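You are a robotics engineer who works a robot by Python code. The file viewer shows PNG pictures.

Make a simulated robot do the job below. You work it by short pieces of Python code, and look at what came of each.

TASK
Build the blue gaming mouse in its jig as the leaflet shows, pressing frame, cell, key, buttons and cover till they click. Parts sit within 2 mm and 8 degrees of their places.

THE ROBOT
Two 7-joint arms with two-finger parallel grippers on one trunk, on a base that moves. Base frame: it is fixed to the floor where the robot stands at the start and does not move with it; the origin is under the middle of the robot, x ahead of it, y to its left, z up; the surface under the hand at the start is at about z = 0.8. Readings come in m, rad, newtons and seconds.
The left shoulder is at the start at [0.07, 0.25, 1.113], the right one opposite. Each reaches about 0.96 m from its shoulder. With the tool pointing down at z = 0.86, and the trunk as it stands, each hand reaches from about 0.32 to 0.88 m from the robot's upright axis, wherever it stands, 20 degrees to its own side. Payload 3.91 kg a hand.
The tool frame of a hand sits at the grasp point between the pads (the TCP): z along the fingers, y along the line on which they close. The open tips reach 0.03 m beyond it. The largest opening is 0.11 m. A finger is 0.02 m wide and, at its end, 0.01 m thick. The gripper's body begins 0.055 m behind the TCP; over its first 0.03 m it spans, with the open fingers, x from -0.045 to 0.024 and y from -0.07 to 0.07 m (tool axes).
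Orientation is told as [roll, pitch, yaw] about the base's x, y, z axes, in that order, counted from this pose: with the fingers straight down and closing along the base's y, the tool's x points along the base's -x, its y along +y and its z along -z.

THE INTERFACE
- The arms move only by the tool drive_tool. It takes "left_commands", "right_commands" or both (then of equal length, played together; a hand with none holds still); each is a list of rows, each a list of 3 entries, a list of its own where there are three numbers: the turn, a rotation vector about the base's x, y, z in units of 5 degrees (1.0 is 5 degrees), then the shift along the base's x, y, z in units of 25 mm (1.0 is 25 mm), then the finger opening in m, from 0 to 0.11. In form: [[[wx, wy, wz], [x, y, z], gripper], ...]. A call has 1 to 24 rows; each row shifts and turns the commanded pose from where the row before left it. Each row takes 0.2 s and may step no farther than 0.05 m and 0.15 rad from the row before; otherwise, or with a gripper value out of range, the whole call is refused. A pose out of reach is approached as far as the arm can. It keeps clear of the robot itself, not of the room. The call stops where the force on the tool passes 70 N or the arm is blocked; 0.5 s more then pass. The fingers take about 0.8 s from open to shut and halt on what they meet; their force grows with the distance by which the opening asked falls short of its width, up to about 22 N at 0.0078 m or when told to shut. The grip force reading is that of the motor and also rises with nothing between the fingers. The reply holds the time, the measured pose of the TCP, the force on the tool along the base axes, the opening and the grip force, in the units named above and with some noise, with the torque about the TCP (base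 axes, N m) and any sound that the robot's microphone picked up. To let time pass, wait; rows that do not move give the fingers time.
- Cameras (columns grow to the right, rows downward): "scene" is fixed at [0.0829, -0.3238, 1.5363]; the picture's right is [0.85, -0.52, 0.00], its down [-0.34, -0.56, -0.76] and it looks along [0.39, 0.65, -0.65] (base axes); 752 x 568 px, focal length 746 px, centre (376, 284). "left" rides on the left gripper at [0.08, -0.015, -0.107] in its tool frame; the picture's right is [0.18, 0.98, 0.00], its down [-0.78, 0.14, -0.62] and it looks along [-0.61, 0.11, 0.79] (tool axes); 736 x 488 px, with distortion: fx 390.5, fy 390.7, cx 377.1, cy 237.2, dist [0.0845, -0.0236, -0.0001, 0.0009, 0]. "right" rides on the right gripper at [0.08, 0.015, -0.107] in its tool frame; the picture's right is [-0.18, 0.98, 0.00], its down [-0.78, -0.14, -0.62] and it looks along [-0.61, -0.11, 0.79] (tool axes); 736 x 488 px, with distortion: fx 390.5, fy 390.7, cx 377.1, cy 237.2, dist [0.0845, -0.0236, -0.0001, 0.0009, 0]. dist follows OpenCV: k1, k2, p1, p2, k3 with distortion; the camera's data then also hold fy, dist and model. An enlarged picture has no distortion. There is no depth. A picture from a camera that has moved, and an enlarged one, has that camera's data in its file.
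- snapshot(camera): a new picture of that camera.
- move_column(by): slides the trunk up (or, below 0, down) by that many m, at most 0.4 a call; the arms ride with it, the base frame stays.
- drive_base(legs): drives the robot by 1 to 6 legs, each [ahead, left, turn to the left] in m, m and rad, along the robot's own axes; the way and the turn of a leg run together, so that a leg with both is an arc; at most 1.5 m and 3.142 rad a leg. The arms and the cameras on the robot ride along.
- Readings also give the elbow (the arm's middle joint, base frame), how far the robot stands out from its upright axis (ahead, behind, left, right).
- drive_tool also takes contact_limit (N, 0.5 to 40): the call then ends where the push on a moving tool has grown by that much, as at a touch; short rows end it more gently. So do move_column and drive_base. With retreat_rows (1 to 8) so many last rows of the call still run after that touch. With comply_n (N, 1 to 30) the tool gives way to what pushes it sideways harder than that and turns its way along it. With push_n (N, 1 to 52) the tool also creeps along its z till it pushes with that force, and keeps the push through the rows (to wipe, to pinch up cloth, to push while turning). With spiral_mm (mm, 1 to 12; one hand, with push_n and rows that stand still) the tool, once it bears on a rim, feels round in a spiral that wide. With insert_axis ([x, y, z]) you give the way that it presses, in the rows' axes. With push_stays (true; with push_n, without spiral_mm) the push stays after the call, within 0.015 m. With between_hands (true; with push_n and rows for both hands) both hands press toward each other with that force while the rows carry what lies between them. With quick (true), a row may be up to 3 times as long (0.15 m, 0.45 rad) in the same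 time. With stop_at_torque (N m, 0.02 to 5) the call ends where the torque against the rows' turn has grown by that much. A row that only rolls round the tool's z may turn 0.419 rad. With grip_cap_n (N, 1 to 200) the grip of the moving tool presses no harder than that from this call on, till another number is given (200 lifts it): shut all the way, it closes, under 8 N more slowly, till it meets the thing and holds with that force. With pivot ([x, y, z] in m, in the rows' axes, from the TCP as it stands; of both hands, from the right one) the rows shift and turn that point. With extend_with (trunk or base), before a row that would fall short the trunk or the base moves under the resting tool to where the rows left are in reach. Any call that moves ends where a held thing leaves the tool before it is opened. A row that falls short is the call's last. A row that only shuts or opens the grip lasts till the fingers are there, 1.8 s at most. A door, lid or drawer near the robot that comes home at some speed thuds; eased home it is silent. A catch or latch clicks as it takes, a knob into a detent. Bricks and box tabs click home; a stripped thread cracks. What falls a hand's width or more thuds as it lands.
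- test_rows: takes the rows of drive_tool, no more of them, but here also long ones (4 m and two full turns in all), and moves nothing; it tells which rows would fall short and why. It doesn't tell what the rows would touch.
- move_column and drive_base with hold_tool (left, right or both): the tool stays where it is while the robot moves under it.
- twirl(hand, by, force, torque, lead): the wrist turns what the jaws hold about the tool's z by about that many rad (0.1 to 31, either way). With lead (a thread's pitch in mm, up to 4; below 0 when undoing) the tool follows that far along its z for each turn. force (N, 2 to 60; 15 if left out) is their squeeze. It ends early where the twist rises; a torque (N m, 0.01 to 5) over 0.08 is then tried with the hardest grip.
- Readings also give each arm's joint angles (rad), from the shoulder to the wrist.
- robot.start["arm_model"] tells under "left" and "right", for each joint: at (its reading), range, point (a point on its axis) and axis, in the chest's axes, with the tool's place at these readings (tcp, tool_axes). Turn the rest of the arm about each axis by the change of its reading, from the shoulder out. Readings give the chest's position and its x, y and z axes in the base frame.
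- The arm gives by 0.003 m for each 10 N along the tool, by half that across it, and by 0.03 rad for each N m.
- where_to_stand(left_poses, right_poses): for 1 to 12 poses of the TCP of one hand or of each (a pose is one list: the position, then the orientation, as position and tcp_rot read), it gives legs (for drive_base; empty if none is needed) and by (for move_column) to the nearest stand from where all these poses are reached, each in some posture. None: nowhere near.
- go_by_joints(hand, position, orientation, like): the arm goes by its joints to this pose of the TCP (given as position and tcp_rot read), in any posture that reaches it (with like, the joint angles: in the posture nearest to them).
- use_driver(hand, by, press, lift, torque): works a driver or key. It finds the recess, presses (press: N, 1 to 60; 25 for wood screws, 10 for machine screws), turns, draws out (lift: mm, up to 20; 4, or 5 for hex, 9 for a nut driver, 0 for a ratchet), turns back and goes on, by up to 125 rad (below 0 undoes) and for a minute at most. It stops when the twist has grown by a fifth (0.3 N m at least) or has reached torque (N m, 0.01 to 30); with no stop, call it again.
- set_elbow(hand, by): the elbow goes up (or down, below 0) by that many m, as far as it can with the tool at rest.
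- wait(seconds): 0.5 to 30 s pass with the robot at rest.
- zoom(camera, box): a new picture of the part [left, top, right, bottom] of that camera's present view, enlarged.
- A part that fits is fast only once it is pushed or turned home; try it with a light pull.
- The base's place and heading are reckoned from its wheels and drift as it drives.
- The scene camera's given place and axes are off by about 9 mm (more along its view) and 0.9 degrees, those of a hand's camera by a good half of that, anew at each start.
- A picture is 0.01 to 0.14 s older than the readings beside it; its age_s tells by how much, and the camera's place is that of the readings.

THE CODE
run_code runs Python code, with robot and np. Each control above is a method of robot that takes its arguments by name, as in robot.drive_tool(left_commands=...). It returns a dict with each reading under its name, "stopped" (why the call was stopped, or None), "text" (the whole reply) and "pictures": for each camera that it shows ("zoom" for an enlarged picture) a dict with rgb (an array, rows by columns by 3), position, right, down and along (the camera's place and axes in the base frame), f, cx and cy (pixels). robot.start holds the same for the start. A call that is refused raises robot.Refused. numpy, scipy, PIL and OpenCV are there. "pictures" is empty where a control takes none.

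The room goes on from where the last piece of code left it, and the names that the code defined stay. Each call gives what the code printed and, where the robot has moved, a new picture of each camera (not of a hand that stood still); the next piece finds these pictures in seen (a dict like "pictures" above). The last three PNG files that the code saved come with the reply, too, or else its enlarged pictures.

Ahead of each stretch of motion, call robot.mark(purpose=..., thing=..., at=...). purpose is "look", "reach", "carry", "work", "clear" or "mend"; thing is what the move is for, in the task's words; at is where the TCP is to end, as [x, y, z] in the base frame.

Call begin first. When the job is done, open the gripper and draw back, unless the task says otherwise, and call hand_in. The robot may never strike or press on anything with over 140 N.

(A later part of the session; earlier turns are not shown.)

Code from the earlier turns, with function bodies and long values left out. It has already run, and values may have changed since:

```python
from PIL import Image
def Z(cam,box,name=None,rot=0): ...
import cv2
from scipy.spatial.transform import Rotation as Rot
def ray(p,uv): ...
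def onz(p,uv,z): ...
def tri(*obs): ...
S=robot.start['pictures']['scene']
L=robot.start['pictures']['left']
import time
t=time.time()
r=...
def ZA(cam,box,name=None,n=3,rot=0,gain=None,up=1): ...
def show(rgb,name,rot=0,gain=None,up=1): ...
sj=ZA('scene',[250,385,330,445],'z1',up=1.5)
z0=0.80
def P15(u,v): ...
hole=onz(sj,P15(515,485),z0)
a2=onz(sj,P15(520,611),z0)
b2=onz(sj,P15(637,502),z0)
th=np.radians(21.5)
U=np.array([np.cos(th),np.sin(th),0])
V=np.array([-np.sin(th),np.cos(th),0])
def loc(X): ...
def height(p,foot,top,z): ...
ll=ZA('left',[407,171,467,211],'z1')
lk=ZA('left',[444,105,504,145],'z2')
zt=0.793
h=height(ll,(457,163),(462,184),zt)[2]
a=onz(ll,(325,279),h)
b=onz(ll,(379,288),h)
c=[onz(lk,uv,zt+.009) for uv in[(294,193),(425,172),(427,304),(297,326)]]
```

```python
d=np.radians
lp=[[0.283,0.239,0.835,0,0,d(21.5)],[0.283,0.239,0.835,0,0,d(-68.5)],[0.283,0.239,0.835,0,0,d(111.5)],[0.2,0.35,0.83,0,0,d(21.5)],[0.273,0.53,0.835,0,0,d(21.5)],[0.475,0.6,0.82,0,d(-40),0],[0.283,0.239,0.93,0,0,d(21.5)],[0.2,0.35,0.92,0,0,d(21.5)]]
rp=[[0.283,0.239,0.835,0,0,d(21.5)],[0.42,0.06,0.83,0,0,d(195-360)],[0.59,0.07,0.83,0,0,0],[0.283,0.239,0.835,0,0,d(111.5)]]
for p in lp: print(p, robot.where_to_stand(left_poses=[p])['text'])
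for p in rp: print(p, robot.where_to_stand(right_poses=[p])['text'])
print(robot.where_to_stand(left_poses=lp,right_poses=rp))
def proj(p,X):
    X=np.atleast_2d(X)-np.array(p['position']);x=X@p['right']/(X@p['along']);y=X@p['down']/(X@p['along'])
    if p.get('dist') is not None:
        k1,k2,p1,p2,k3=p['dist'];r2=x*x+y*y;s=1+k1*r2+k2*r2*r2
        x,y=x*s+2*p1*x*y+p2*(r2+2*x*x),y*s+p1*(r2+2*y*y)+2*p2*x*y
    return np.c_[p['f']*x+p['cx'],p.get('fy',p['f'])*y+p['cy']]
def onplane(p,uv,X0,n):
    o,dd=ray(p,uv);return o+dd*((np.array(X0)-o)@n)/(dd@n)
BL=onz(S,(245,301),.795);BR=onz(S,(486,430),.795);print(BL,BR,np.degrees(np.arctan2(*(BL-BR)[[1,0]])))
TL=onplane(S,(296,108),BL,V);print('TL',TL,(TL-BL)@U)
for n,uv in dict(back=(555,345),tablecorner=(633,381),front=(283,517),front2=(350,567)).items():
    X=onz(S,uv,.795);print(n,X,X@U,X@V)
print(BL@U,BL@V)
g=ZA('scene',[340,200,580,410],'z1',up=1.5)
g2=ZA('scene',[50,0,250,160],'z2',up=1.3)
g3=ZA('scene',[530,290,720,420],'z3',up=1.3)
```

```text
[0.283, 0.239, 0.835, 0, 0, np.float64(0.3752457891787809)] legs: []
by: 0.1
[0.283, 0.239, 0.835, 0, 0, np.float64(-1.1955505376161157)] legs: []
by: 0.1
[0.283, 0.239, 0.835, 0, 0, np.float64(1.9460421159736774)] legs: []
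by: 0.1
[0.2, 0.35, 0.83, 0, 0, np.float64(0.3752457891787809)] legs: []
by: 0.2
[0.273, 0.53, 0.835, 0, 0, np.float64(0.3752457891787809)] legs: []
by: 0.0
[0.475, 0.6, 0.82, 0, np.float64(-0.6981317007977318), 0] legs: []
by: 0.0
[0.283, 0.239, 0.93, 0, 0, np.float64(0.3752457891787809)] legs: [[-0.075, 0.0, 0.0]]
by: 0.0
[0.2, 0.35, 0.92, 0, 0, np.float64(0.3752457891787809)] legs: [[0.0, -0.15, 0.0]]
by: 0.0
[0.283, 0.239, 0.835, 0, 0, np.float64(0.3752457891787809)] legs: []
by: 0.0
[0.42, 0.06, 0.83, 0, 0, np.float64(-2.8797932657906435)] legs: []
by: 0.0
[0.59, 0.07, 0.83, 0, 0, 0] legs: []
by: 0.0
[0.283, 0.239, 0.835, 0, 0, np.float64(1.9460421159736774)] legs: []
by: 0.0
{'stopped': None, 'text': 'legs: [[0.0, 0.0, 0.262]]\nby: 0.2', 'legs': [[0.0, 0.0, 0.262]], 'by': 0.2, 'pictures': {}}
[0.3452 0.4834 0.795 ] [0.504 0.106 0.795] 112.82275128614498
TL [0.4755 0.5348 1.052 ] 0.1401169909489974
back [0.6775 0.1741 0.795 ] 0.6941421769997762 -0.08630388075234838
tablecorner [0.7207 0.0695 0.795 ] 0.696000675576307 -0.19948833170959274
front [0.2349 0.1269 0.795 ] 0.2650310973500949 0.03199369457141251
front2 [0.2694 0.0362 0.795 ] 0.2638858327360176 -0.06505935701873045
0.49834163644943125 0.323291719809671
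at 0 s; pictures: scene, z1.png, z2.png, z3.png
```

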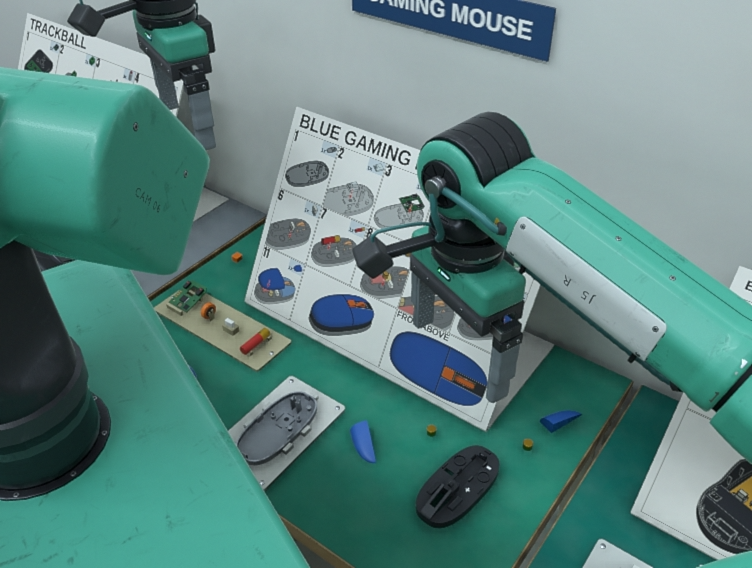

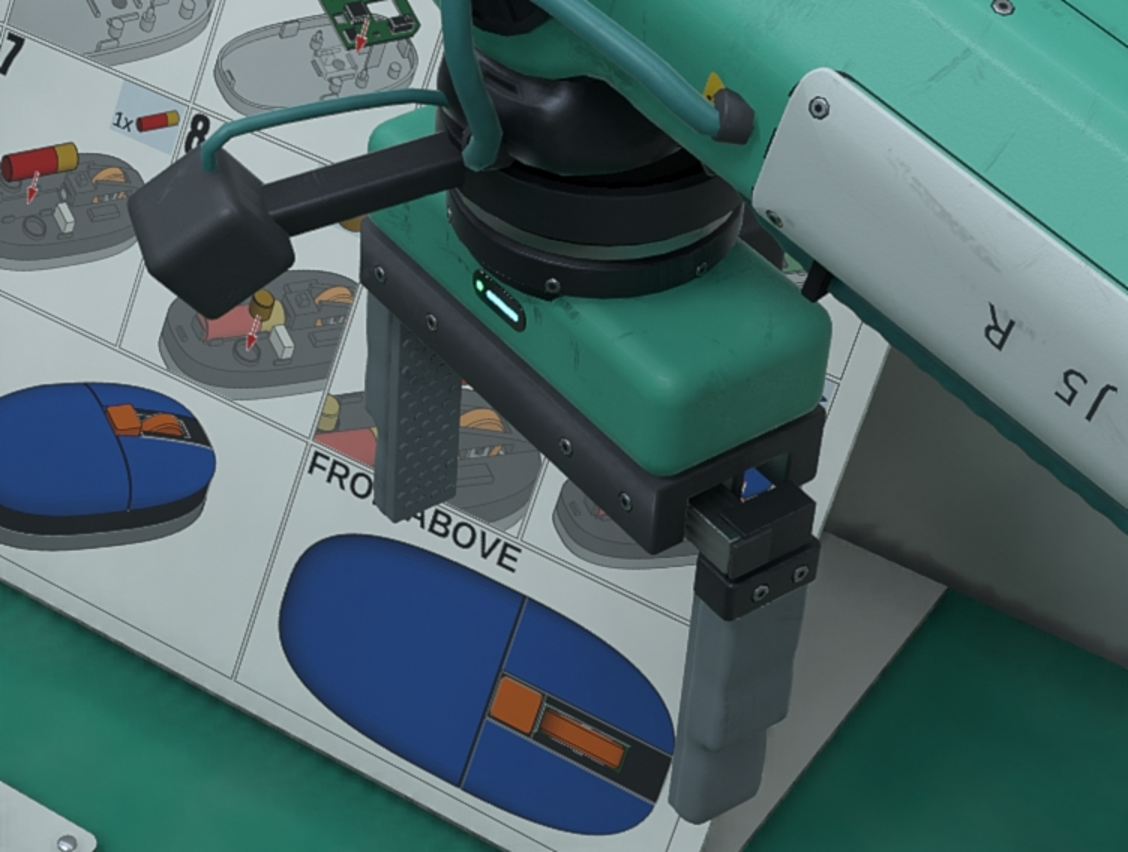

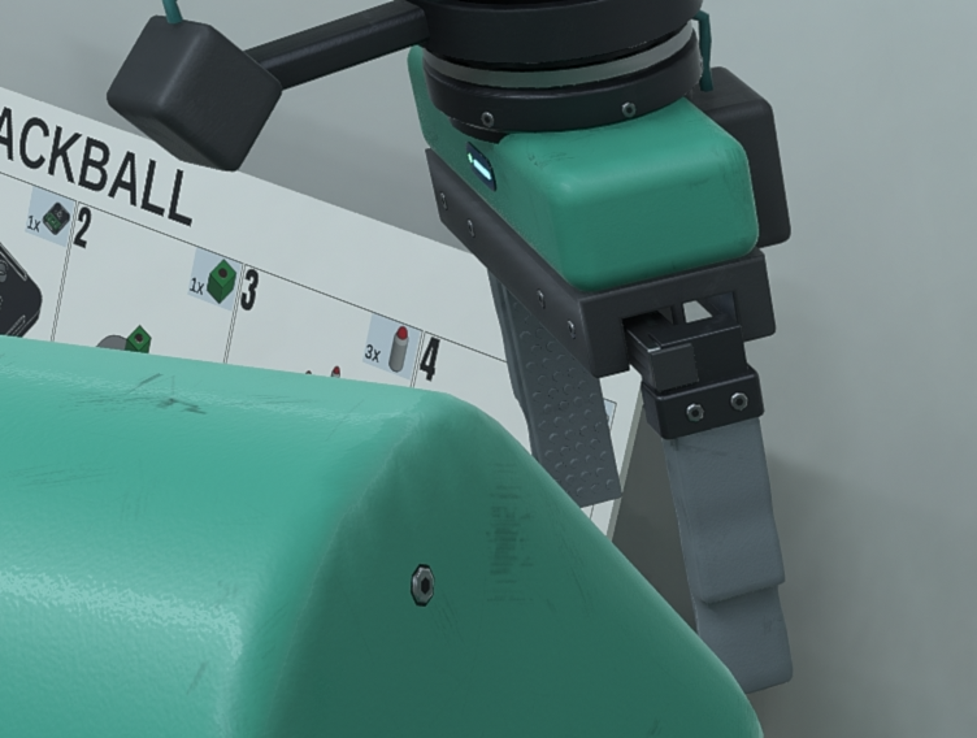

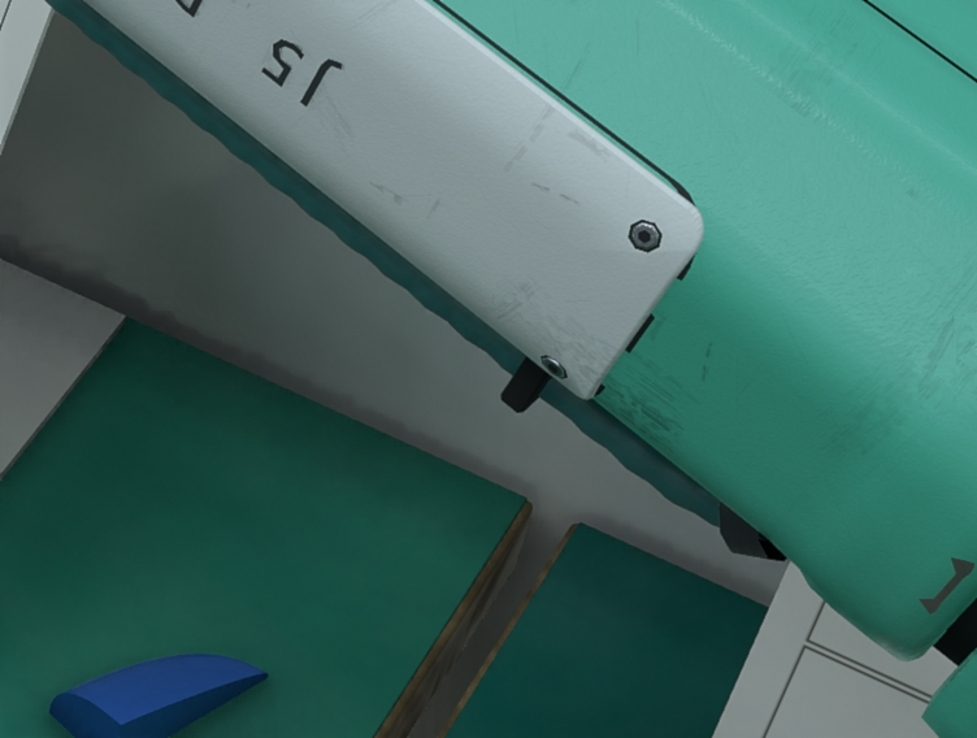

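```python
lp2=lp+[[0.495,0.6,0.83,0,0,d(-92)],[0.19,0.35,0.83,0,0,d(110)],[0.19,0.35,0.88,0,0,d(-70)],[0.283,0.239,0.93,0,0,d(-68.5)]]
rp2=rp+[[0.283,0.239,0.835,0,0,d(-158.5)],[0.283,0.239,0.835,0,0,d(-68.5)]]
for dx,dy in[(0.1,0),(0.13,0),(0.16,0),(0.2,0),(0.16,0.04)]:
    f=lambda P:[[p[0]+dx,p[1]+dy]+[float(v) for v in p[2:]] for p in P]
    print(dx,dy,robot.where_to_stand(left_poses=f(lp2),right_poses=f(rp2))['text'].replace('\n',' '))
w0=ZA('left',[400,180,720,400],None,n=6)
a=cv2.cvtColor(w0['rgb'],cv2.COLOR_RGB2GRAY).astype(float)
hp=cv2.GaussianBlur(a,(0,0),1.5)-cv2.GaussianBlur(a,(0,0),14)
show(np.clip(128+hp*35,0,255).astype(np.uint8),'z1')
ws=ZA('scene',[190,90,350,230],None,n=6)
a=cv2.cvtColor(ws['rgb'],cv2.COLOR_RGB2GRAY).astype(float)
hp=cv2.GaussianBlur(a,(0,0),1.5)-cv2.GaussianBlur(a,(0,0),14)
show(np.clip(128+hp*35,0,255).astype(np.uint8),'z2')
ZA('right',[0,320,160,460],'z3',n=1);
```

```text
0.1 0 legs: [[0.075, 0.15, 0.0], [0.0, 0.0, 0.262]] by: 0.2
0.13 0 legs: [[0.075, 0.15, 0.0], [0.0, 0.0, 0.262]] by: 0.1
0.16 0 legs: [[0.075, 0.15, 0.0], [0.0, 0.0, 0.262]] by: 0.2
0.2 0 legs: [[0.075, 0.15, 0.0], [0.0, 0.0, 0.262]] by: 0.2
0.16 0.04 legs: [[0.075, 0.15, 0.0], [0.0, 0.0, 0.262]] by: 0.2
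at 0 s; pictures: scene, z1.png, z2.png, z3.png
```

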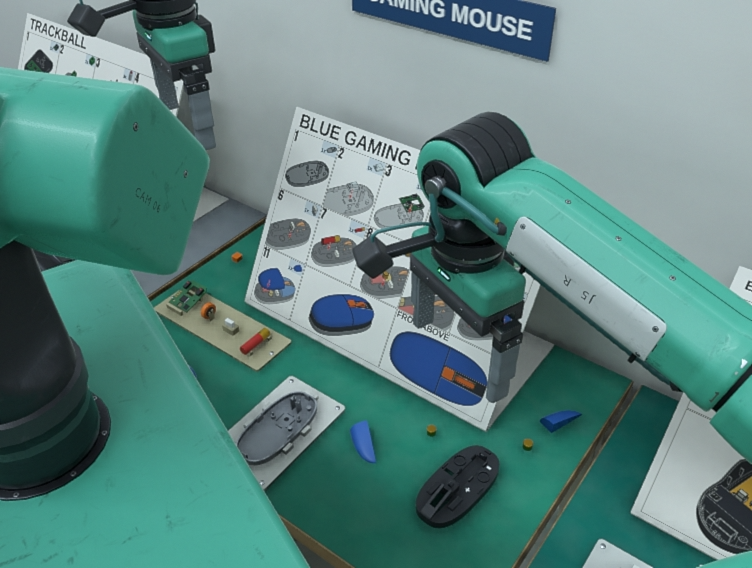

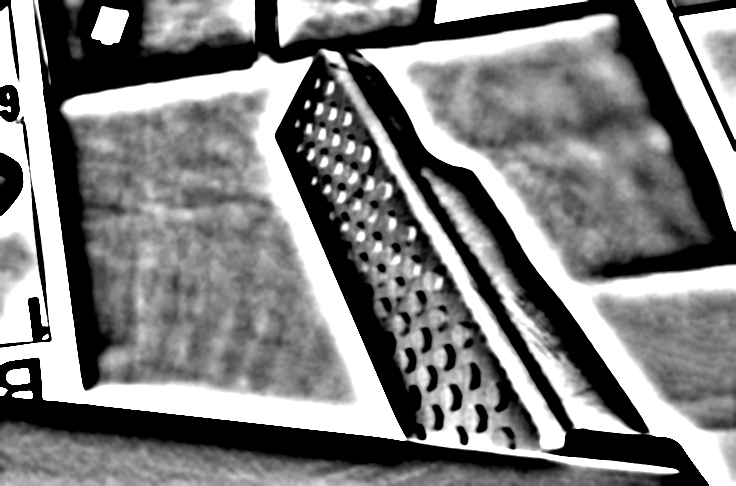

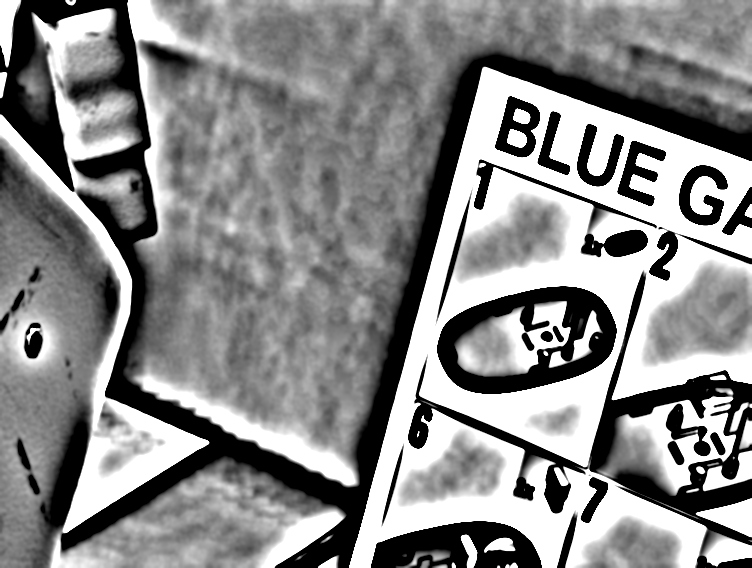

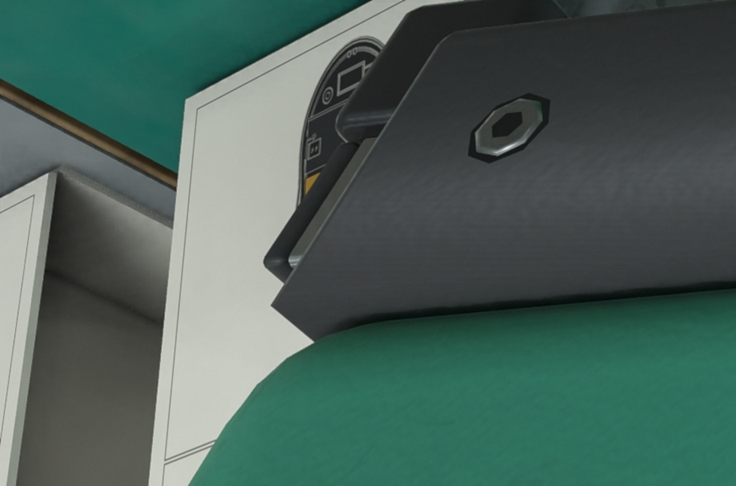

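```python
def rectify(p,O,A,B,na,nb,step,gray=False):
    ii,jj=np.meshgrid(np.arange(na),np.arange(nb))
    X=np.array(O)+ii.reshape(-1,1)*step*np.array(A)+jj.reshape(-1,1)*step*np.array(B)
    uv=proj(p,X).reshape(nb,na,2).astype(np.float32)
    im=p['rgb'].astype(np.float32)
    if gray: im=im.mean(2)
    return cv2.remap(im,uv[...,0],uv[...,1],cv2.INTER_CUBIC if not gray else cv2.INTER_LINEAR,borderValue=0)
def masked(p,poly):
    q=dict(p);m=np.zeros(p['rgb'].shape,np.uint8);cv2.fillPoly(m,[np.array(poly,np.int32)],(255,255,255));q['rgb']=m;return q
m0=masked(w0,[(75,118),(270,85),(262,140),(375,415),(105,385)])
ms=masked(ws,[(150,2),(480,2),(455,90),(350,470),(140,370),(175,240)])
def hpf(a,m):
    g=lambda x,s:cv2.GaussianBlur(x,(0,0),s)
    return (g(a*m,1)/(g(m,1)+1e-6)-g(a*m,6)/(g(m,6)+1e-6))*m
th2=np.radians(22);U2=np.array([np.cos(th2),np.sin(th2),0]);V2=np.array([-np.sin(th2),np.cos(th2),0]);Zu=np.array([0,0,1.])
for D in np.arange(0.69,0.86,0.01):
    O=D*U2+0.65*V2+1.1*Zu
    r=lambda p:rectify(p,O,-V2,-Zu,350,500,0.001,True)
    ma=(r(m0)>250).astype(np.float32);mb=(r(ms)>250).astype(np.float32)
    a=hpf(r(w0),ma)*cv2.erode(ma,np.ones((9,9)));b=hpf(r(ws),mb)*cv2.erode(mb,np.ones((9,9)))
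    a=np.clip(a,-1,1);b=np.clip(b,-1,1)
    cc=cv2.matchTemplate(np.pad(a,60),b,cv2.TM_CCORR);k=np.unravel_index(cc.argmax(),cc.shape)
    print(round(D,3),round(cc.max()/cc.std(),1),k[0]-60,k[1]-60)
for uv in[(503,206),(412,220),(437,191),(387,76)]:
    X=onz(L,uv,.795);print(X@U2,X@V2)
dx=0.13
for p in lp2: print(np.round(p,2), robot.where_to_stand(left_poses=[[p[0]+dx]+[float(v) for v in p[1:]]])['text'].replace('\n',' '))
for p in rp2: print(np.round(p,2), robot.where_to_stand(right_poses=[[p[0]+dx]+[float(v) for v in p[1:]]])['text'].replace('\n',' '))
```

```text
0.69 4.2 -46 22
0.7 4.8 -45 30
0.71 5.2 -43 38
0.72 5.5 -42 46
0.73 6.0 -41 54
0.74 5.5 -39 60
0.75 5.0 -49 34
0.76 5.4 -51 43
0.77 6.4 -50 50
0.78 8.0 -51 58
0.79 7.7 -42 60
0.8 6.9 44 57
0.81 5.7 -60 59
0.82 5.8 -51 60
0.83 8.6 60 54
0.84 10.0 60 60
0.85 8.0 45 59
0.86 17.4 -34 60
0.7238227135066636 0.46118047524334876
0.7214687525026674 0.3342069355184172
0.680618078726759 0.3746217168689044
0.5210301409958131 0.33588027742326737
[0.28 0.24 0.84 0.   0.   0.38] legs: [] by: 0.0
[ 0.28  0.24  0.84  0.    0.   -1.2 ] legs: [] by: 0.0
[0.28 0.24 0.84 0.   0.   1.95] legs: [] by: 0.0
[0.2  0.35 0.83 0.   0.   0.38] legs: [] by: 0.0
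[0.27 0.53 0.84 0.   0.   0.38] legs: [] by: 0.0
[ 0.48  0.6   0.82  0.   -0.7   0.  ] legs: [] by: 0.0
[0.28 0.24 0.93 0.   0.   0.38] legs: [] by: 0.0
[0.2  0.35 0.92 0.   0.   0.38] legs: [] by: 0.0
[ 0.5   0.6   0.83  0.    0.   -1.61] legs: [[0.0, 0.075, 0.0]] by: -0.1
[0.19 0.35 0.83 0.   0.   1.92] legs: [] by: 0.0
[ 0.19  0.35  0.88  0.    0.   -1.22] legs: [] by: 0.1
[ 0.28  0.24  0.93  0.    0.   -1.2 ] legs: [] by: 0.0
[0.28 0.24 0.84 0.   0.   0.38] legs: [] by: 0.0
[ 0.42  0.06  0.83  0.    0.   -2.88] legs: [] by: 0.0
[0.59 0.07 0.83 0.   0.   0.  ] legs: [[0.075, 0.15, 0.0]] by: 0.0
[0.28 0.24 0.84 0.   0.   1.95] legs: [] by: 0.0
[ 0.28  0.24  0.84  0.    0.   -2.77] legs: [] by: 0.0
[ 0.28  0.24  0.84  0.    0.   -1.2 ] legs: [] by: 0.0
at 0 s; pictures: scene
```

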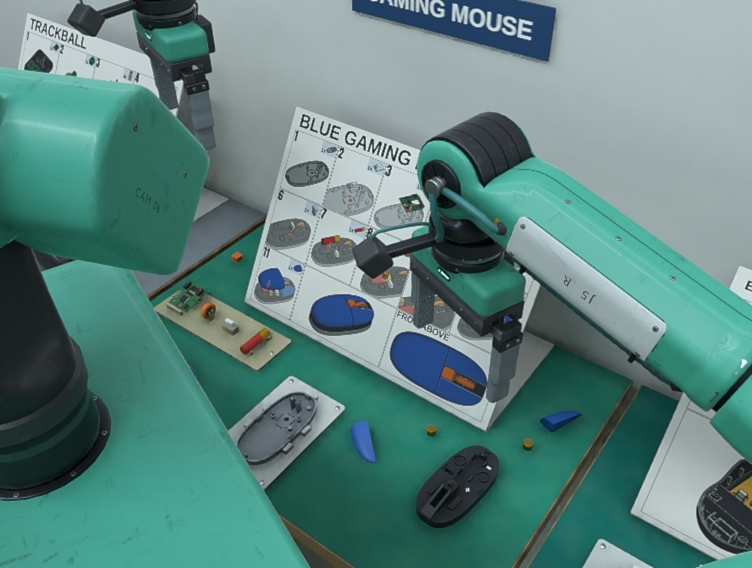

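```python
from scipy.optimize import least_squares
AM=robot.start['arm_model']
R0=np.diag([-1.,1,-1])
def Rtool(rpy): return Rot.from_euler('xyz',rpy).as_matrix()@R0
def fk(h,q):
    m=AM[h];p=np.array(m['tcp']);R=np.array(m['tool_axes']).T;pts=[np.array(x) for x in m['point']]
    out=[None]*7
    for i in range(6,-1,-1):
        ax=np.array(m['axis'][i]);Ri=Rot.from_rotvec(ax/np.linalg.norm(ax)*(q[i]-m['at'][i])).as_matrix();c=np.array(m['point'][i])
        p=c+Ri@(p-c);R=Ri@R
        for j in range(i+1,7): pts[j]=c+Ri@(pts[j]-c)
    return p,R,pts
def ik(h,P,R,q0,chest):
    def f(q):
        p,Rq,_=fk(h,q);return np.r_[(p+chest-P)*10,Rot.from_matrix(Rq@R.T).as_rotvec()*3,(q-q0)*0.02]
    return least_squares(f,q0).x
def sweep(h,poses,chest,q=None):
    q=np.array(AM[h]['at']) if q is None else np.array(q);cur=np.r_[robot.start[h+'_position'],0,0,0]
    for p in poses:
        p=np.array(p,float)
        for s in np.linspace(0,1,8)[1:]:
            x=cur+(p-cur)*s;q=ik(h,x[:3],Rtool(x[3:]),q,chest)
        cur=p;print(h,np.round(p,2),np.round(q,2),np.round(fk(h,q)[2][3]+chest,2))
ch=np.array([-0.11,0,1.112])
sweep('left',[[0.495,0.6,0.83,0,0,d(-92)],[0.283,0.239,0.835,0,0,d(111.5)],[0.273,0.53,0.835,0,0,d(21.5)],[0.283,0.239,0.9,0,0,d(21.5)],[0.19,0.35,0.83,0,0,d(21)],[0.59,0.07,0.83,0,0,0]],ch)
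sweep('right',[[0.42,0.06,0.83,0,0,d(17)],[0.283,0.239,0.835,0,0,d(-158.5)],[0.59,0.07,0.83,0,0,0],[0.283,0.239,0.835,0,0,d(21.5)]],ch)
r=robot.test_rows(left_commands=[[[0,0,-92/5],[(0.605-0.3124)/.025,(0.6-0.4863)/.025,(0.83-1.1463)/.025],0.03]]);print(r['text'])
r=robot.test_rows(right_commands=[[[0,0,0],[(0.70-0.4175)/.025,0,(0.83-1.046)/.025],0.03]]);print(r['text'])
```

```text
left [ 0.5   0.6   0.83  0.    0.   -1.61] [-1.11  2.16  0.48  1.24  2.1  -1.03 -1.63] [0.17 0.57 1.2 ]
left [0.28 0.24 0.84 0.   0.   1.95] [-0.75  3.17  0.02  2.34  3.38 -0.06  1.74] [0.24 0.24 1.39]
left [0.27 0.53 0.84 0.   0.   0.38] [-0.52  2.43 -0.47  2.06  2.32 -0.39  0.37] [0.12 0.52 1.36]
left [0.28 0.24 0.9  0.   0.   0.38] [-0.55  3.04  0.08  2.37  2.64 -0.26  0.88] [0.18 0.28 1.44]
left [0.19 0.35 0.83 0.   0.   0.37] [-0.76  2.98 -0.35  2.53  2.45  0.2   0.69] [0.24 0.32 1.39]
left [0.59 0.07 0.83 0.   0.   0.  ] [-1.19  3.21  0.41  1.17  2.68 -0.87  0.54] [0.33 0.21 1.25]
right [0.42 0.06 0.83 0.   0.   0.3 ] [ 1.39  0.18 -1.59  1.6  -1.75  1.53 -2.01] [ 0.35 -0.3   1.04]
right [ 0.28  0.24  0.84  0.    0.   -2.77] [ 1.11 -0.28 -1.4   1.48 -2.05  1.81  1.29] [ 0.3  -0.12  0.95]
right [0.59 0.07 0.83 0.   0.   0.  ] [ 1.38 -0.05 -1.48  0.87 -1.77  1.53 -2.23] [ 0.35 -0.21  1.04]
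right [0.28 0.24 0.84 0.   0.   0.38] [ 1.31 -0.26 -1.58  1.48 -1.82  1.61 -1.78] [ 0.33 -0.13  1.02]
every row is in reach
every row is in reach
at 0 s; pictures: scene
```

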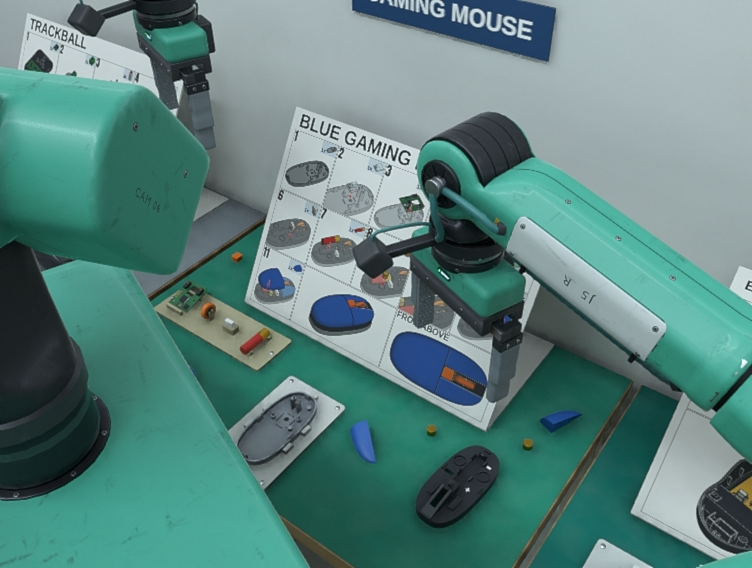

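```python
def longrows(cur,poses,g=0.03):
    rows=[];cur=np.array(cur,float)
    for p in poses:
        p=np.array(p,float);dl=p-cur;cur=p
        n=int(np.ceil(abs(dl[3])/100)) or 1
        rows+=[[[0,0,dl[3]/5/n],list(dl[:3]/.025/n),g]]*n
    return rows
s=0.12
print(robot.test_rows(left_commands=longrows([0.3124,0.4863,1.1463,0],[[.495+s,.6,.83,-92],[.35+s,.56,.92,-70],[.283+s,.239,.9,111.5],[.283+s,.239,.835,111.5],[.273+s,.53,.85,21],[.283+s,.239,.9,21],[.19+s,.35,.83,21]]))['text'])
Lstart=[ZA('left',b,None,n=1) for b in([0,0,245,162],[245,0,490,162],[200,150,445,312])]
robot.mark(purpose='reach',thing='jig',at=[0.3124,0.4863,1.1463])
r=robot.drive_base(legs=[[-0.12,0,0]],hold_tool='both')
print(r['text'])
last=r
```

```text
left hand would fall short: row 4, 5, 6 (row 4: joint 2, 7 at its end (1 is at the shoulder); short by 0.01 m and 0.087 rad; the last pose is in reach with the trunk moved by 0.05 m; with extend_with the robot looks for a place from which the rows are in reach)
clock: 2.9
left_position: [0.3105, 0.4859, 1.1464]
left_tcp_rot: [-0.003, 0.002, 0.002]
left_force: [0.3, 0.1, -0.4]
left_torque: [0.02, 0.0, 0.0]
left_gripper_width: 0.1099
left_grasp_force: 0.1
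left_joint angles: [0.079, 2.147, 0.099, 1.888, 2.173, -1.553, 0.318]
left_elbow: [-0.0482, 0.5851, 1.3318]
right_position: [0.4164, 0.072, 1.0454]
right_tcp_rot: [-0.001, 0.003, 0.001]
right_force: [-0.1, -0.1, -0.3]
right_torque: [0.0, 0.0, -0.01]
right_gripper_width: 0.1098
right_grasp_force: 0.0
right_joint angles: [1.658, 0.133, -1.353, 1.55, -1.487, 1.801, -1.705]
right_elbow: [0.3464, -0.283, 1.1537]
trunk travel left (down, up): [-0.548, 0.392]
robot x, y, heading: [-0.1221, -0.0011, 0.0]
stands out: [0.583, 0.29, 0.67, 0.35]
chest position: [-0.1195, 0.0014, 1.1136]
chest axes: [[1.0, 0.0009, -0.0029], [-0.0009, 1.0, -0.0018], [0.0029, 0.0018, 1.0]]
at 3 s; pictures: scene, 110_zoom.png, 111_zoom.png, 112_zoom.png
```

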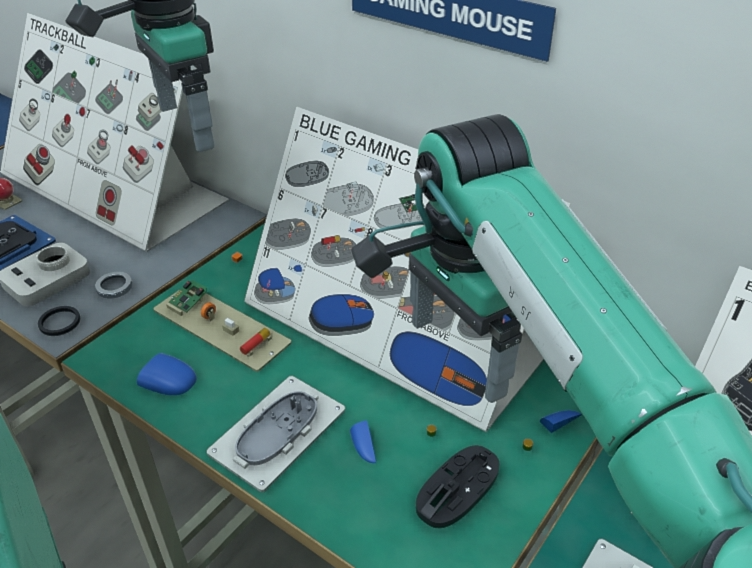

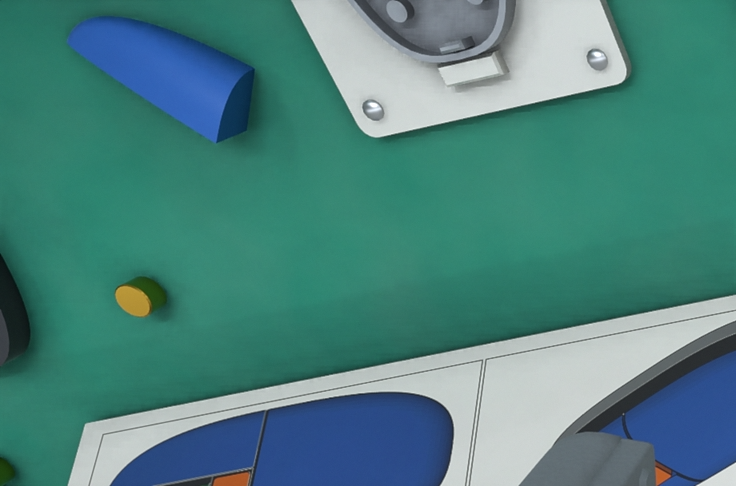

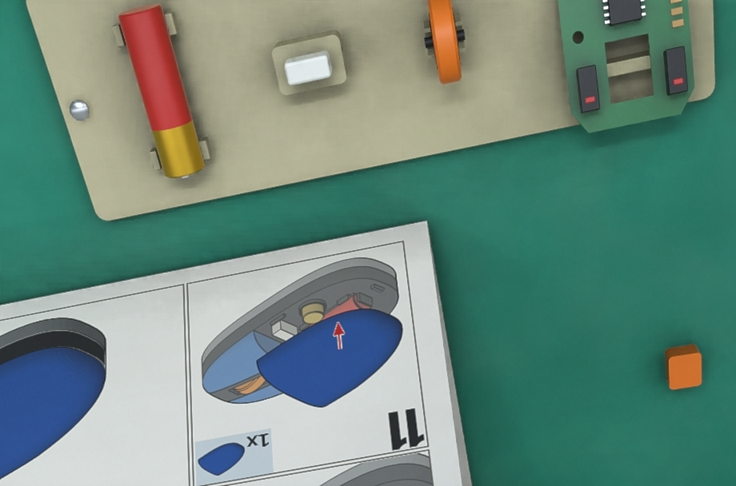

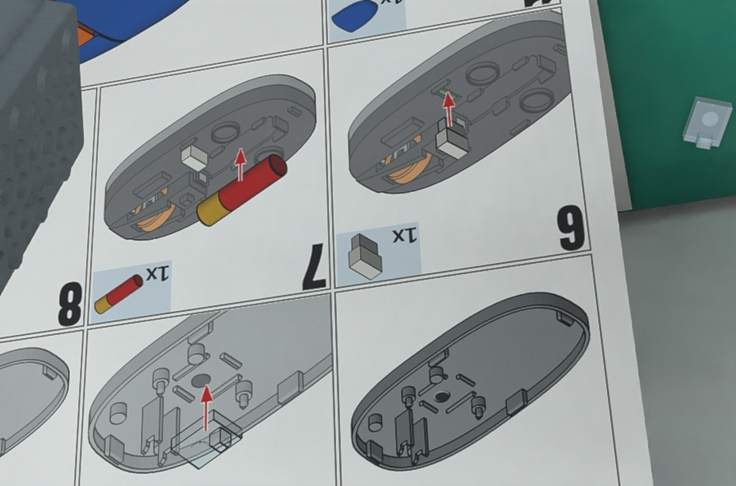

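```python
# pixel convention: index i has its centre at i+0.5
def ray(p,uv):
    u,v=uv[0]+.5,uv[1]+.5
    if p.get('dist') is not None:
        K=np.array([[p['f'],0,p['cx']],[0,p.get('fy',p['f']),p['cy']],[0,0,1.]])
        x,y=cv2.undistortPoints(np.array([[[u,v]]],float),K,np.array(p['dist'],float))[0,0]
    else: x,y=(u-p['cx'])/p['f'],(v-p['cy'])/p['f']
    dd=x*np.array(p['right'])+y*np.array(p['down'])+np.array(p['along'])
    return np.array(p['position'],float),dd/np.linalg.norm(dd)
_proj0=proj
def proj(p,X): return _proj0(p,X)-.5
sn=robot.snapshot(camera='left')['pictures']['left']
for box in([400,100,523,181],[20,0,143,81],[590,20,713,101],[250,230,373,311]):
    z=ZA('left',box,n=1)
    ii,jj=np.meshgrid(np.arange(736),np.arange(z['rgb'].shape[0]))
    X=z['position']+((ii.reshape(-1,1)+.5-z['cx'])/z['f'])*z['right']+((jj.reshape(-1,1)+.5-z['cy'])/z['f'])*z['down']+z['along']
    uv=proj(sn,X).reshape(*ii.shape,2).astype(np.float32)
    w=cv2.remap(sn['rgb'].astype(np.float32).mean(2),uv[...,0],uv[...,1],cv2.INTER_CUBIC,borderMode=cv2.BORDER_REPLICATE)
    a=cv2.GaussianBlur(z['rgb'].astype(np.float32).mean(2),(0,0),3)
    M=np.eye(2,3,dtype=np.float32);cc,M=cv2.findTransformECC(a[60:-60,60:-60],w[60:-60,60:-60],M,cv2.MOTION_TRANSLATION)
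    print(z['rgb'].shape,z['f'],z['cx'],z['cy'],round(cc,3),M[:,2])
print(sn['position'],last['left_position'])
def Rc(p):
    M=np.c_[p['right'],p['down'],p['along']];u,_,vt=np.linalg.svd(M);return u@vt
for h in('left','right'):
    for rd,p in((robot.start,robot.start['pictures'][h]),(last,robot.snapshot(camera=h)['pictures'][h])):
        Rt=Rtool(rd[h+'_tcp_rot']);print(h,Rt.T@(p['position']-rd[h+'_position']),(Rt.T@Rc(p)).T.ravel())
```

```text
(486, 736, 3) 2366.4 -136.9 822.1 0.965 [1.4884 1.6417]
(486, 736, 3) 2405.2 2101.4 1397.3 0.997 [-0.1828  1.5776]
(486, 736, 3) 2395.4 -1236.3 1278.9 0.994 [1.3023 2.2071]
(486, 736, 3) 2352.2 760.2 43.3 0.994 [0.5298 1.0633]
[0.2305 0.4723 1.2543] [0.3105, 0.4859, 1.1464]
left [ 0.0807 -0.0138 -0.1077] [ 0.1777  0.9841 -0.0026 -0.7754  0.1384 -0.6161 -0.6059  0.1115  0.7877]
left [ 0.0802 -0.0138 -0.1077] [ 0.1762  0.9843  0.0003 -0.7755  0.1391 -0.6159 -0.6063  0.1083  0.7878]
right [ 0.0794  0.013  -0.1071] [-0.1797  0.9837  0.001  -0.7755 -0.141  -0.6154 -0.6053 -0.1113  0.7882]
right [ 0.0805  0.0151 -0.1086] [-0.1782  0.984   0.0011 -0.7753 -0.1397 -0.6159 -0.6059 -0.1106  0.7878]
at 3 s; pictures: 117_zoom.png, 118_zoom.png, 119_zoom.png
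```

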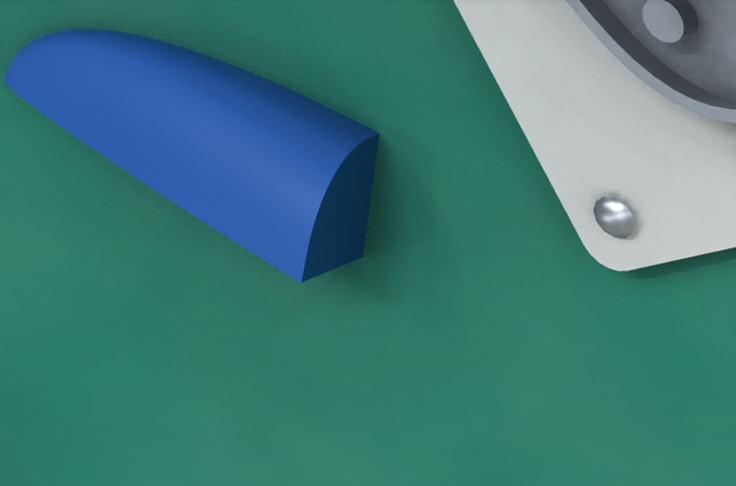

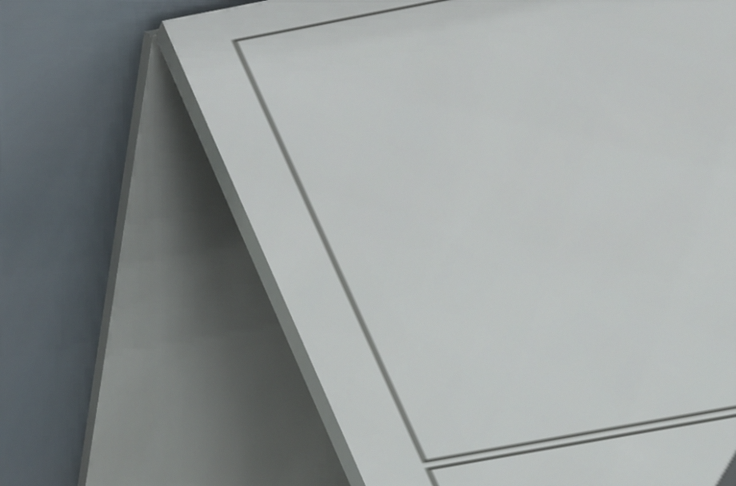

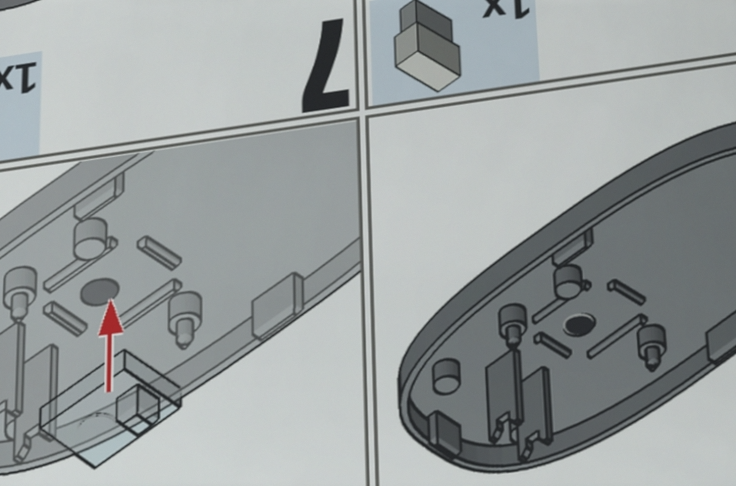

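```python
from scipy.sparse import lil_matrix
CAL={c:np.zeros(6) for c in('scene','left','right')}   # rot (cam frame), shift (cam frame)
PN={}      # per-pose corrections
VIEWS={}   # name -> list of tiles
def C(p,pose=True):
    q=dict(p);x=CAL[p['cam']]+(PN.get(p.get('view'),0) if pose else 0)
    R=Rc(p);Rn=R@Rot.from_rotvec(x[:3]).as_matrix()
    q['position']=np.array(p['position'])+R@x[3:];q['right'],q['down'],q['along']=Rn.T
    return q
def tiles(cam,view,boxes=None):
    if boxes is None: boxes=[[0,0,270,179],[233,0,503,179],[466,0,736,179],[0,150,270,329],[233,150,503,329],[466,150,736,329]]
    T=[]
    for b in boxes:
        p=ZA(cam,b,n=1);p['view']=view;T.append(p)
    VIEWS[view]=T;return T
def ZV(cam,view,box,name=None,**k):
    p=ZA(cam,box,name,**k);p['view']=view;return p
tiles('scene','S',[[240,100,440,250],[235,215,435,365],[340,285,540,435]])
tiles('left','L0');tiles('right','R0',[[420,0,736,209],[420,150,736,359]])
up=(TL-BL)/np.linalg.norm(TL-BL);al=(BR-BL)/np.linalg.norm(BR-BL);up=up-al*(up@al);up/=np.linalg.norm(up)
LP=dict(O=BL+up*0.31-al*0.01,A=al,B=-up)
OBS={}  # point -> {view:(tile,uv)}
PTS={}
def gray(p):
    if 'g' not in p: p['g']=p['rgb'].astype(np.float32).mean(2)
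    return p['g']
def patch(p,pc,X,A,B,n,step):
    ii,jj=np.meshgrid(np.arange(-n,n+1),np.arange(-n,n+1))
    Y=X+ii.reshape(-1,1)*step*A+jj.reshape(-1,1)*step*B
    uv=proj(pc,Y).reshape(2*n+1,2*n+1,2).astype(np.float32)
    return cv2.GaussianBlur(cv2.remap(gray(p),uv[...,0],uv[...,1],cv2.INTER_LINEAR,borderValue=0),(0,0),1.2)
def inside(p,uv,m): return m<uv[0]<p['rgb'].shape[1]-m and m<uv[1]<p['rgb'].shape[0]-m
REF={}
def seed(view,mind=0.012):
    N=np.cross(LP['A'],LP['B'])
    for p in VIEWS[view]:
        pc=C(p)
        cs=cv2.goodFeaturesToTrack(cv2.GaussianBlur(gray(p),(0,0),1.5),150,0.02,20,blockSize=9)
        if cs is None: continue
        for uv in cs[:,0]:
            if not inside(p,uv,35): continue
            X=onplane(pc,uv,LP['O'],N);a,b=(X-LP['O'])@LP['A'],(X-LP['O'])@LP['B']
            if not(0.022<a<0.405 and 0.025<b<0.298): continue
            if any(np.linalg.norm(X-PTS[k])<mind for k in REF): continue
            k='lf%d'%len(PTS)+view;REF[k]=(p,uv.astype(float));PTS[k]=X;OBS[k]={view:REF[k]}
def match(view,search,thr=0.9,step=0.0004,n=22):
    N=np.cross(LP['A'],LP['B']);T=[(p,C(p)) for p in VIEWS[view]];res=[]
    for k,(p0,uv0) in REF.items():
        if p0['view']==view: continue
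        OBS[k].pop(view,None)
        c0=C(p0);X=onplane(c0,uv0,LP['O'],N);t=patch(p0,c0,X,LP['A'],LP['B'],n,step);best=None
        for p,pc in T:
            if (X-pc['position'])@pc['along']<0.03 or not inside(p,proj(pc,X)[0],15): continue
            s=patch(p,pc,X,LP['A'],LP['B'],n+search,step);cc=cv2.matchTemplate(s,t,cv2.TM_CCOEFF_NORMED)
            j,i=np.unravel_index(cc.argmax(),cc.shape)
            if cc[j,i]<thr or min(i,j)==0 or max(i,j)==2*search: continue
            gx=(cc[j,i+1]-cc[j,i-1])/2;gy=(cc[j+1,i]-cc[j-1,i])/2
            hxy=(cc[j+1,i+1]+cc[j-1,i-1]-cc[j+1,i-1]-cc[j-1,i+1])/4
            H=np.array([[cc[j,i+1]+cc[j,i-1]-2*cc[j,i],hxy],[hxy,cc[j+1,i]+cc[j-1,i]-2*cc[j,i]]]);ev=np.linalg.eigvalsh(-H)
            if ev[0]<0.12*ev[1]: continue
            dd=np.array([i,j])-search-np.linalg.solve(H,[gx,gy])
            if best is None or cc[j,i]>best[0]: best=(cc[j,i],p,proj(pc,X+step*(dd[0]*LP['A']+dd[1]*LP['B']))[0],dd)
        if best: OBS[k][view]=(best[1],best[2]);res.append(best[3])
    print(view,len(res),np.median(res,0)*step*1000 if res else'')
def add(k,p,uv):
    OBS.setdefault(k,{})[p['view']]=(p,np.array(uv,float))
    if len(OBS[k])>1: PTS[k]=tri(*[(C(p),uv) for p,uv in OBS[k].values()])[0]
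EXTRA=[]
def BA(sp=0.0002,sr=0.0004,verbose=True):
    ks=[k for k in OBS if len(OBS[k])>1];vs=sorted({v for k in ks for v in OBS[k] if v!='S'});cams=list(CAL)
    rows=[(i,p,uv,v) for i,k in enumerate(ks) for v,(p,uv) in OBS[k].items()]
    pi=np.array([r[0] for r in rows]);ci=np.array([cams.index(r[1]['cam']) for r in rows]);vi=np.array([vs.index(r[3]) if r[3]!='S' else len(vs) for r in rows])
    P0=np.array([r[1]['position'] for r in rows]);RR=np.array([Rc(r[1]) for r in rows])
    dc=np.array([[(uv[0]+.5-p['cx'])/p['f'],(uv[1]+.5-p['cy'])/p['f'],1] for _,p,uv,_ in rows]);dc/=np.linalg.norm(dc,axis=1)[:,None]
    w=np.ones(len(rows))
    def core(x):
        c=x[:18].reshape(3,6)[ci]+np.vstack([x[18:].reshape(-1,6),np.zeros(6)])[vi]
        o=P0+np.einsum('nij,nj->ni',RR,c[:,3:]);dd=np.einsum('nij,nj->ni',RR,Rot.from_rotvec(c[:,:3]).apply(dc))
        M=np.eye(3)-dd[:,:,None]*dd[:,None,:];A=np.zeros((len(ks),3,3));b=np.zeros((len(ks),3))
        np.add.at(A,pi,M*w[:,None,None]**2);np.add.at(b,pi,np.einsum('nij,nj->ni',M,o)*w[:,None]**2)
        X=np.linalg.solve(A,b[...,None])[...,0];return X,np.einsum('nij,nj->ni',M,X[pi]-o)
    pri=np.r_[[.012]*3,[.008]*3,([.007]*3+[.004]*3)*2,([sr]*3+[sp]*3)*len(vs)]
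    def f(x):
        X,e=core(x);ex=[g(dict(zip(cams,x[:18].reshape(3,6))),dict(zip(ks,X))) for g in EXTRA]
        return np.concatenate([(e*w[:,None]).ravel()/0.00012,x/pri]+ex)
    x=np.concatenate([CAL[c] for c in cams]+[PN.get(v,np.zeros(6)) for v in vs])
    for it in range(4):
        sol=least_squares(f,x,x_scale=pri,method='lm');x=sol.x;X,e=core(x);en=np.linalg.norm(e,axis=1);s=max(2.5*np.median(en),0.00015);w=1/np.sqrt(1+(en/s)**2)
    for i,c in enumerate(cams): CAL[c]=x[6*i:6*i+6]
    for i,v in enumerate(vs): PN[v]=x[18+6*i:24+6*i]
    PTS.update(zip(ks,X));sd=np.sqrt(np.diag(np.linalg.inv(sol.jac.T@sol.jac)))
    err=np.zeros(len(ks));np.maximum.at(err,pi,en)
    Y=np.array([X[i] for i,k in enumerate(ks) if k in REF and err[i]<2*s])
    for it in range(3):
        m=Y.mean(0);N=np.linalg.svd(Y-m)[2][2];dist=(Y-m)@N;Y=Y[abs(dist)<max(3*np.median(abs(dist))*1.5,1e-4)]
    LP['O']=LP['O']-N*((LP['O']-m)@N);A=LP['A']-N*(LP['A']@N);LP['A']=A/np.linalg.norm(A);B=np.cross(N,LP['A']);LP['B']=B*np.sign(B@LP['B'])
    if verbose:
        print('n',len(rows),'med err mm',np.median(en)*1000,'plane rms',dist.std()*1000,'N',N)
        for i,c in enumerate(cams): print(c,np.round(CAL[c]*1000,1),'+-',np.round(sd[6*i:6*i+6]*1000,1))
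        for v in vs[-8:]: print(v,np.round(PN[v]*1000,2))
        for i,k in enumerate(ks):
            if k not in REF and not k.startswith('_'): print(k,X[i],round(err[i]*1000,2))
seed('S');print(len(REF))
match('L0',70,0.85);match('R0',70,0.85);BA(verbose=False)
match('L0',10);match('R0',10);BA()
show(np.zeros((8,8,3),np.uint8),'z1')
```

```text
121
L0 42 [ -9.7621 -26.0021]
R0 19 [ -1.4804 -15.8253]
L0 16 [0.6873 0.0414]
R0 0 
n 32 med err mm 0.17196290959100966 plane rms 0.5117167638529416 N [ 0.8055  0.3187 -0.4997]
scene [24.1 -7.3 13.3 -1.3 -8.5  2.5] +- [6.5 6.7 6.3 6.5 6.1 7.7]
left [-0.3 -4.1 -3.4 -1.6 -1.5  0.4] +- [6.2 6.7 5.7 4.  3.7 3.9]
right [ 0.  0. -0.  0.  0.  0.] +- [7. 7. 7. 4. 4. 4.]
L0 [-0.   -0.01 -0.01 -0.   -0.    0.  ]
at 3 s; pictures: z1.png
```

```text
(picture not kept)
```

```python
def clean(view,tol):
    N=np.cross(LP['A'],LP['B']);ks=[k for k in REF if view in OBS[k] and REF[k][0]['view']!=view]
    if len(ks)<5: return
    f=lambda p,uv:(onplane(C(p),uv,LP['O'],N)-LP['O'])@np.c_[LP['A'],LP['B']]*1000
    a=np.array([f(*REF[k]) for k in ks]);b=np.array([f(*OBS[k][view]) for k in ks])
    M,inl=cv2.estimateAffine2D(a,b,ransacReprojThreshold=tol)
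    for k,i in zip(ks,inl.ravel()):
        if not i: OBS[k].pop(view)
    print(' kept',inl.sum())
for c in CAL: CAL[c]=np.zeros(6)
LP.update(O=BL+up*0.31-al*0.01,A=al,B=-up)
for v in('L0','R0'): match(v,90,0.8);clean(v,1.5)
BA(verbose=False)
for s_ in(25,8):
    for v in('L0','R0'): match(v,s_,0.88);clean(v,0.8)
    BA(verbose=s_==8)
w0=ZV('left','L0',[400,180,720,400],None,n=6);ws=ZV('scene','S',[170,70,330,230],None,n=6)
m0=masked(w0,[(75,118),(270,85),(262,140),(375,415),(105,385)])
a=cv2.cvtColor(ws['rgb'],cv2.COLOR_RGB2GRAY).astype(float)
hp=cv2.GaussianBlur(a,(0,0),1.5)-cv2.GaussianBlur(a,(0,0),14)
show(np.clip(128+hp*35,0,255).astype(np.uint8),'z2')
```

```text
L0 65 [-12.6333 -27.1228]
 kept 34
R0 20 [ -1.6357 -17.0821]
 kept 6
L0 40 [0.8081 0.1173]
 kept 37
R0 9 [-0.4662 -0.4014]
 kept 7
L0 30 [0.3668 0.135 ]
 kept 28
R0 8 [-0.2289 -0.1602]
 kept 6
n 68 med err mm 0.03784335217022733 plane rms 1.0007379889834962 N [-0.7994 -0.3469  0.4905]
scene [ 13.8   1.6  20.5  -0.9  -7.1 -12.9] +- [5.9 5.5 4.6 5.4 5.7 6.9]
left [ 1.7  0.  -0.6 -3.7 -2.5  6.8] +- [5.4 5.9 4.5 3.8 3.1 3.4]
right [-2.9  8.2 -2.6  3.9 -0.  -4.4] +- [6.1 6.5 4.8 3.7 3.2 3.6]
L0 [ 0.01  0.   -0.   -0.01 -0.01  0.02]
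R0 [-0.01  0.03 -0.01  0.01 -0.   -0.01]
at 3 s; pictures: z2.png
```

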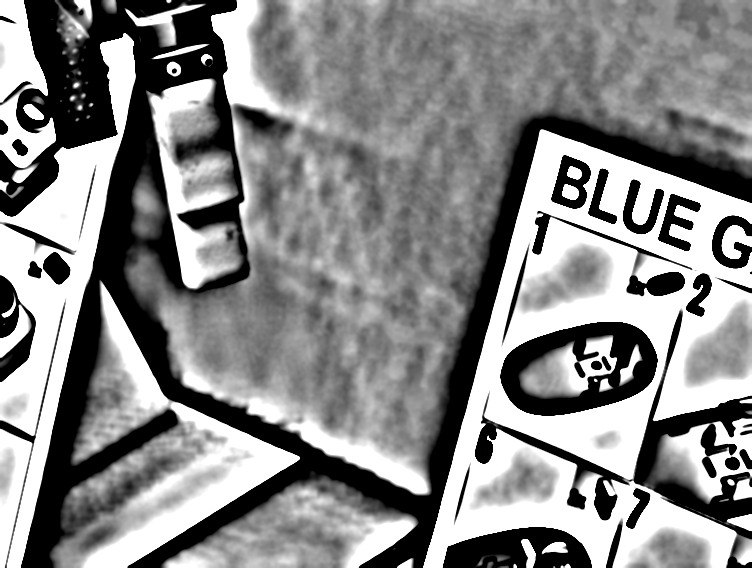

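```python
la=ZV('left','L0',[20,0,143,81],None,n=1);lb=ZV('left','L0',[250,0,500,165],'z1',n=1)
sa=ZV('scene','S',[220,365,380,495],None,n=2);sb=ZV('scene','S',[150,245,310,375],None,n=2);sc=ZV('scene','S',[400,390,600,540],'z3',n=2)
ra=ZV('right','R0',[300,30,530,182],None,n=1);ra=ZV('right','R0',[270,50,570,250],'z2',n=2)
```

```text
at 3 s; pictures: z1.png, z3.png, z2.png
```

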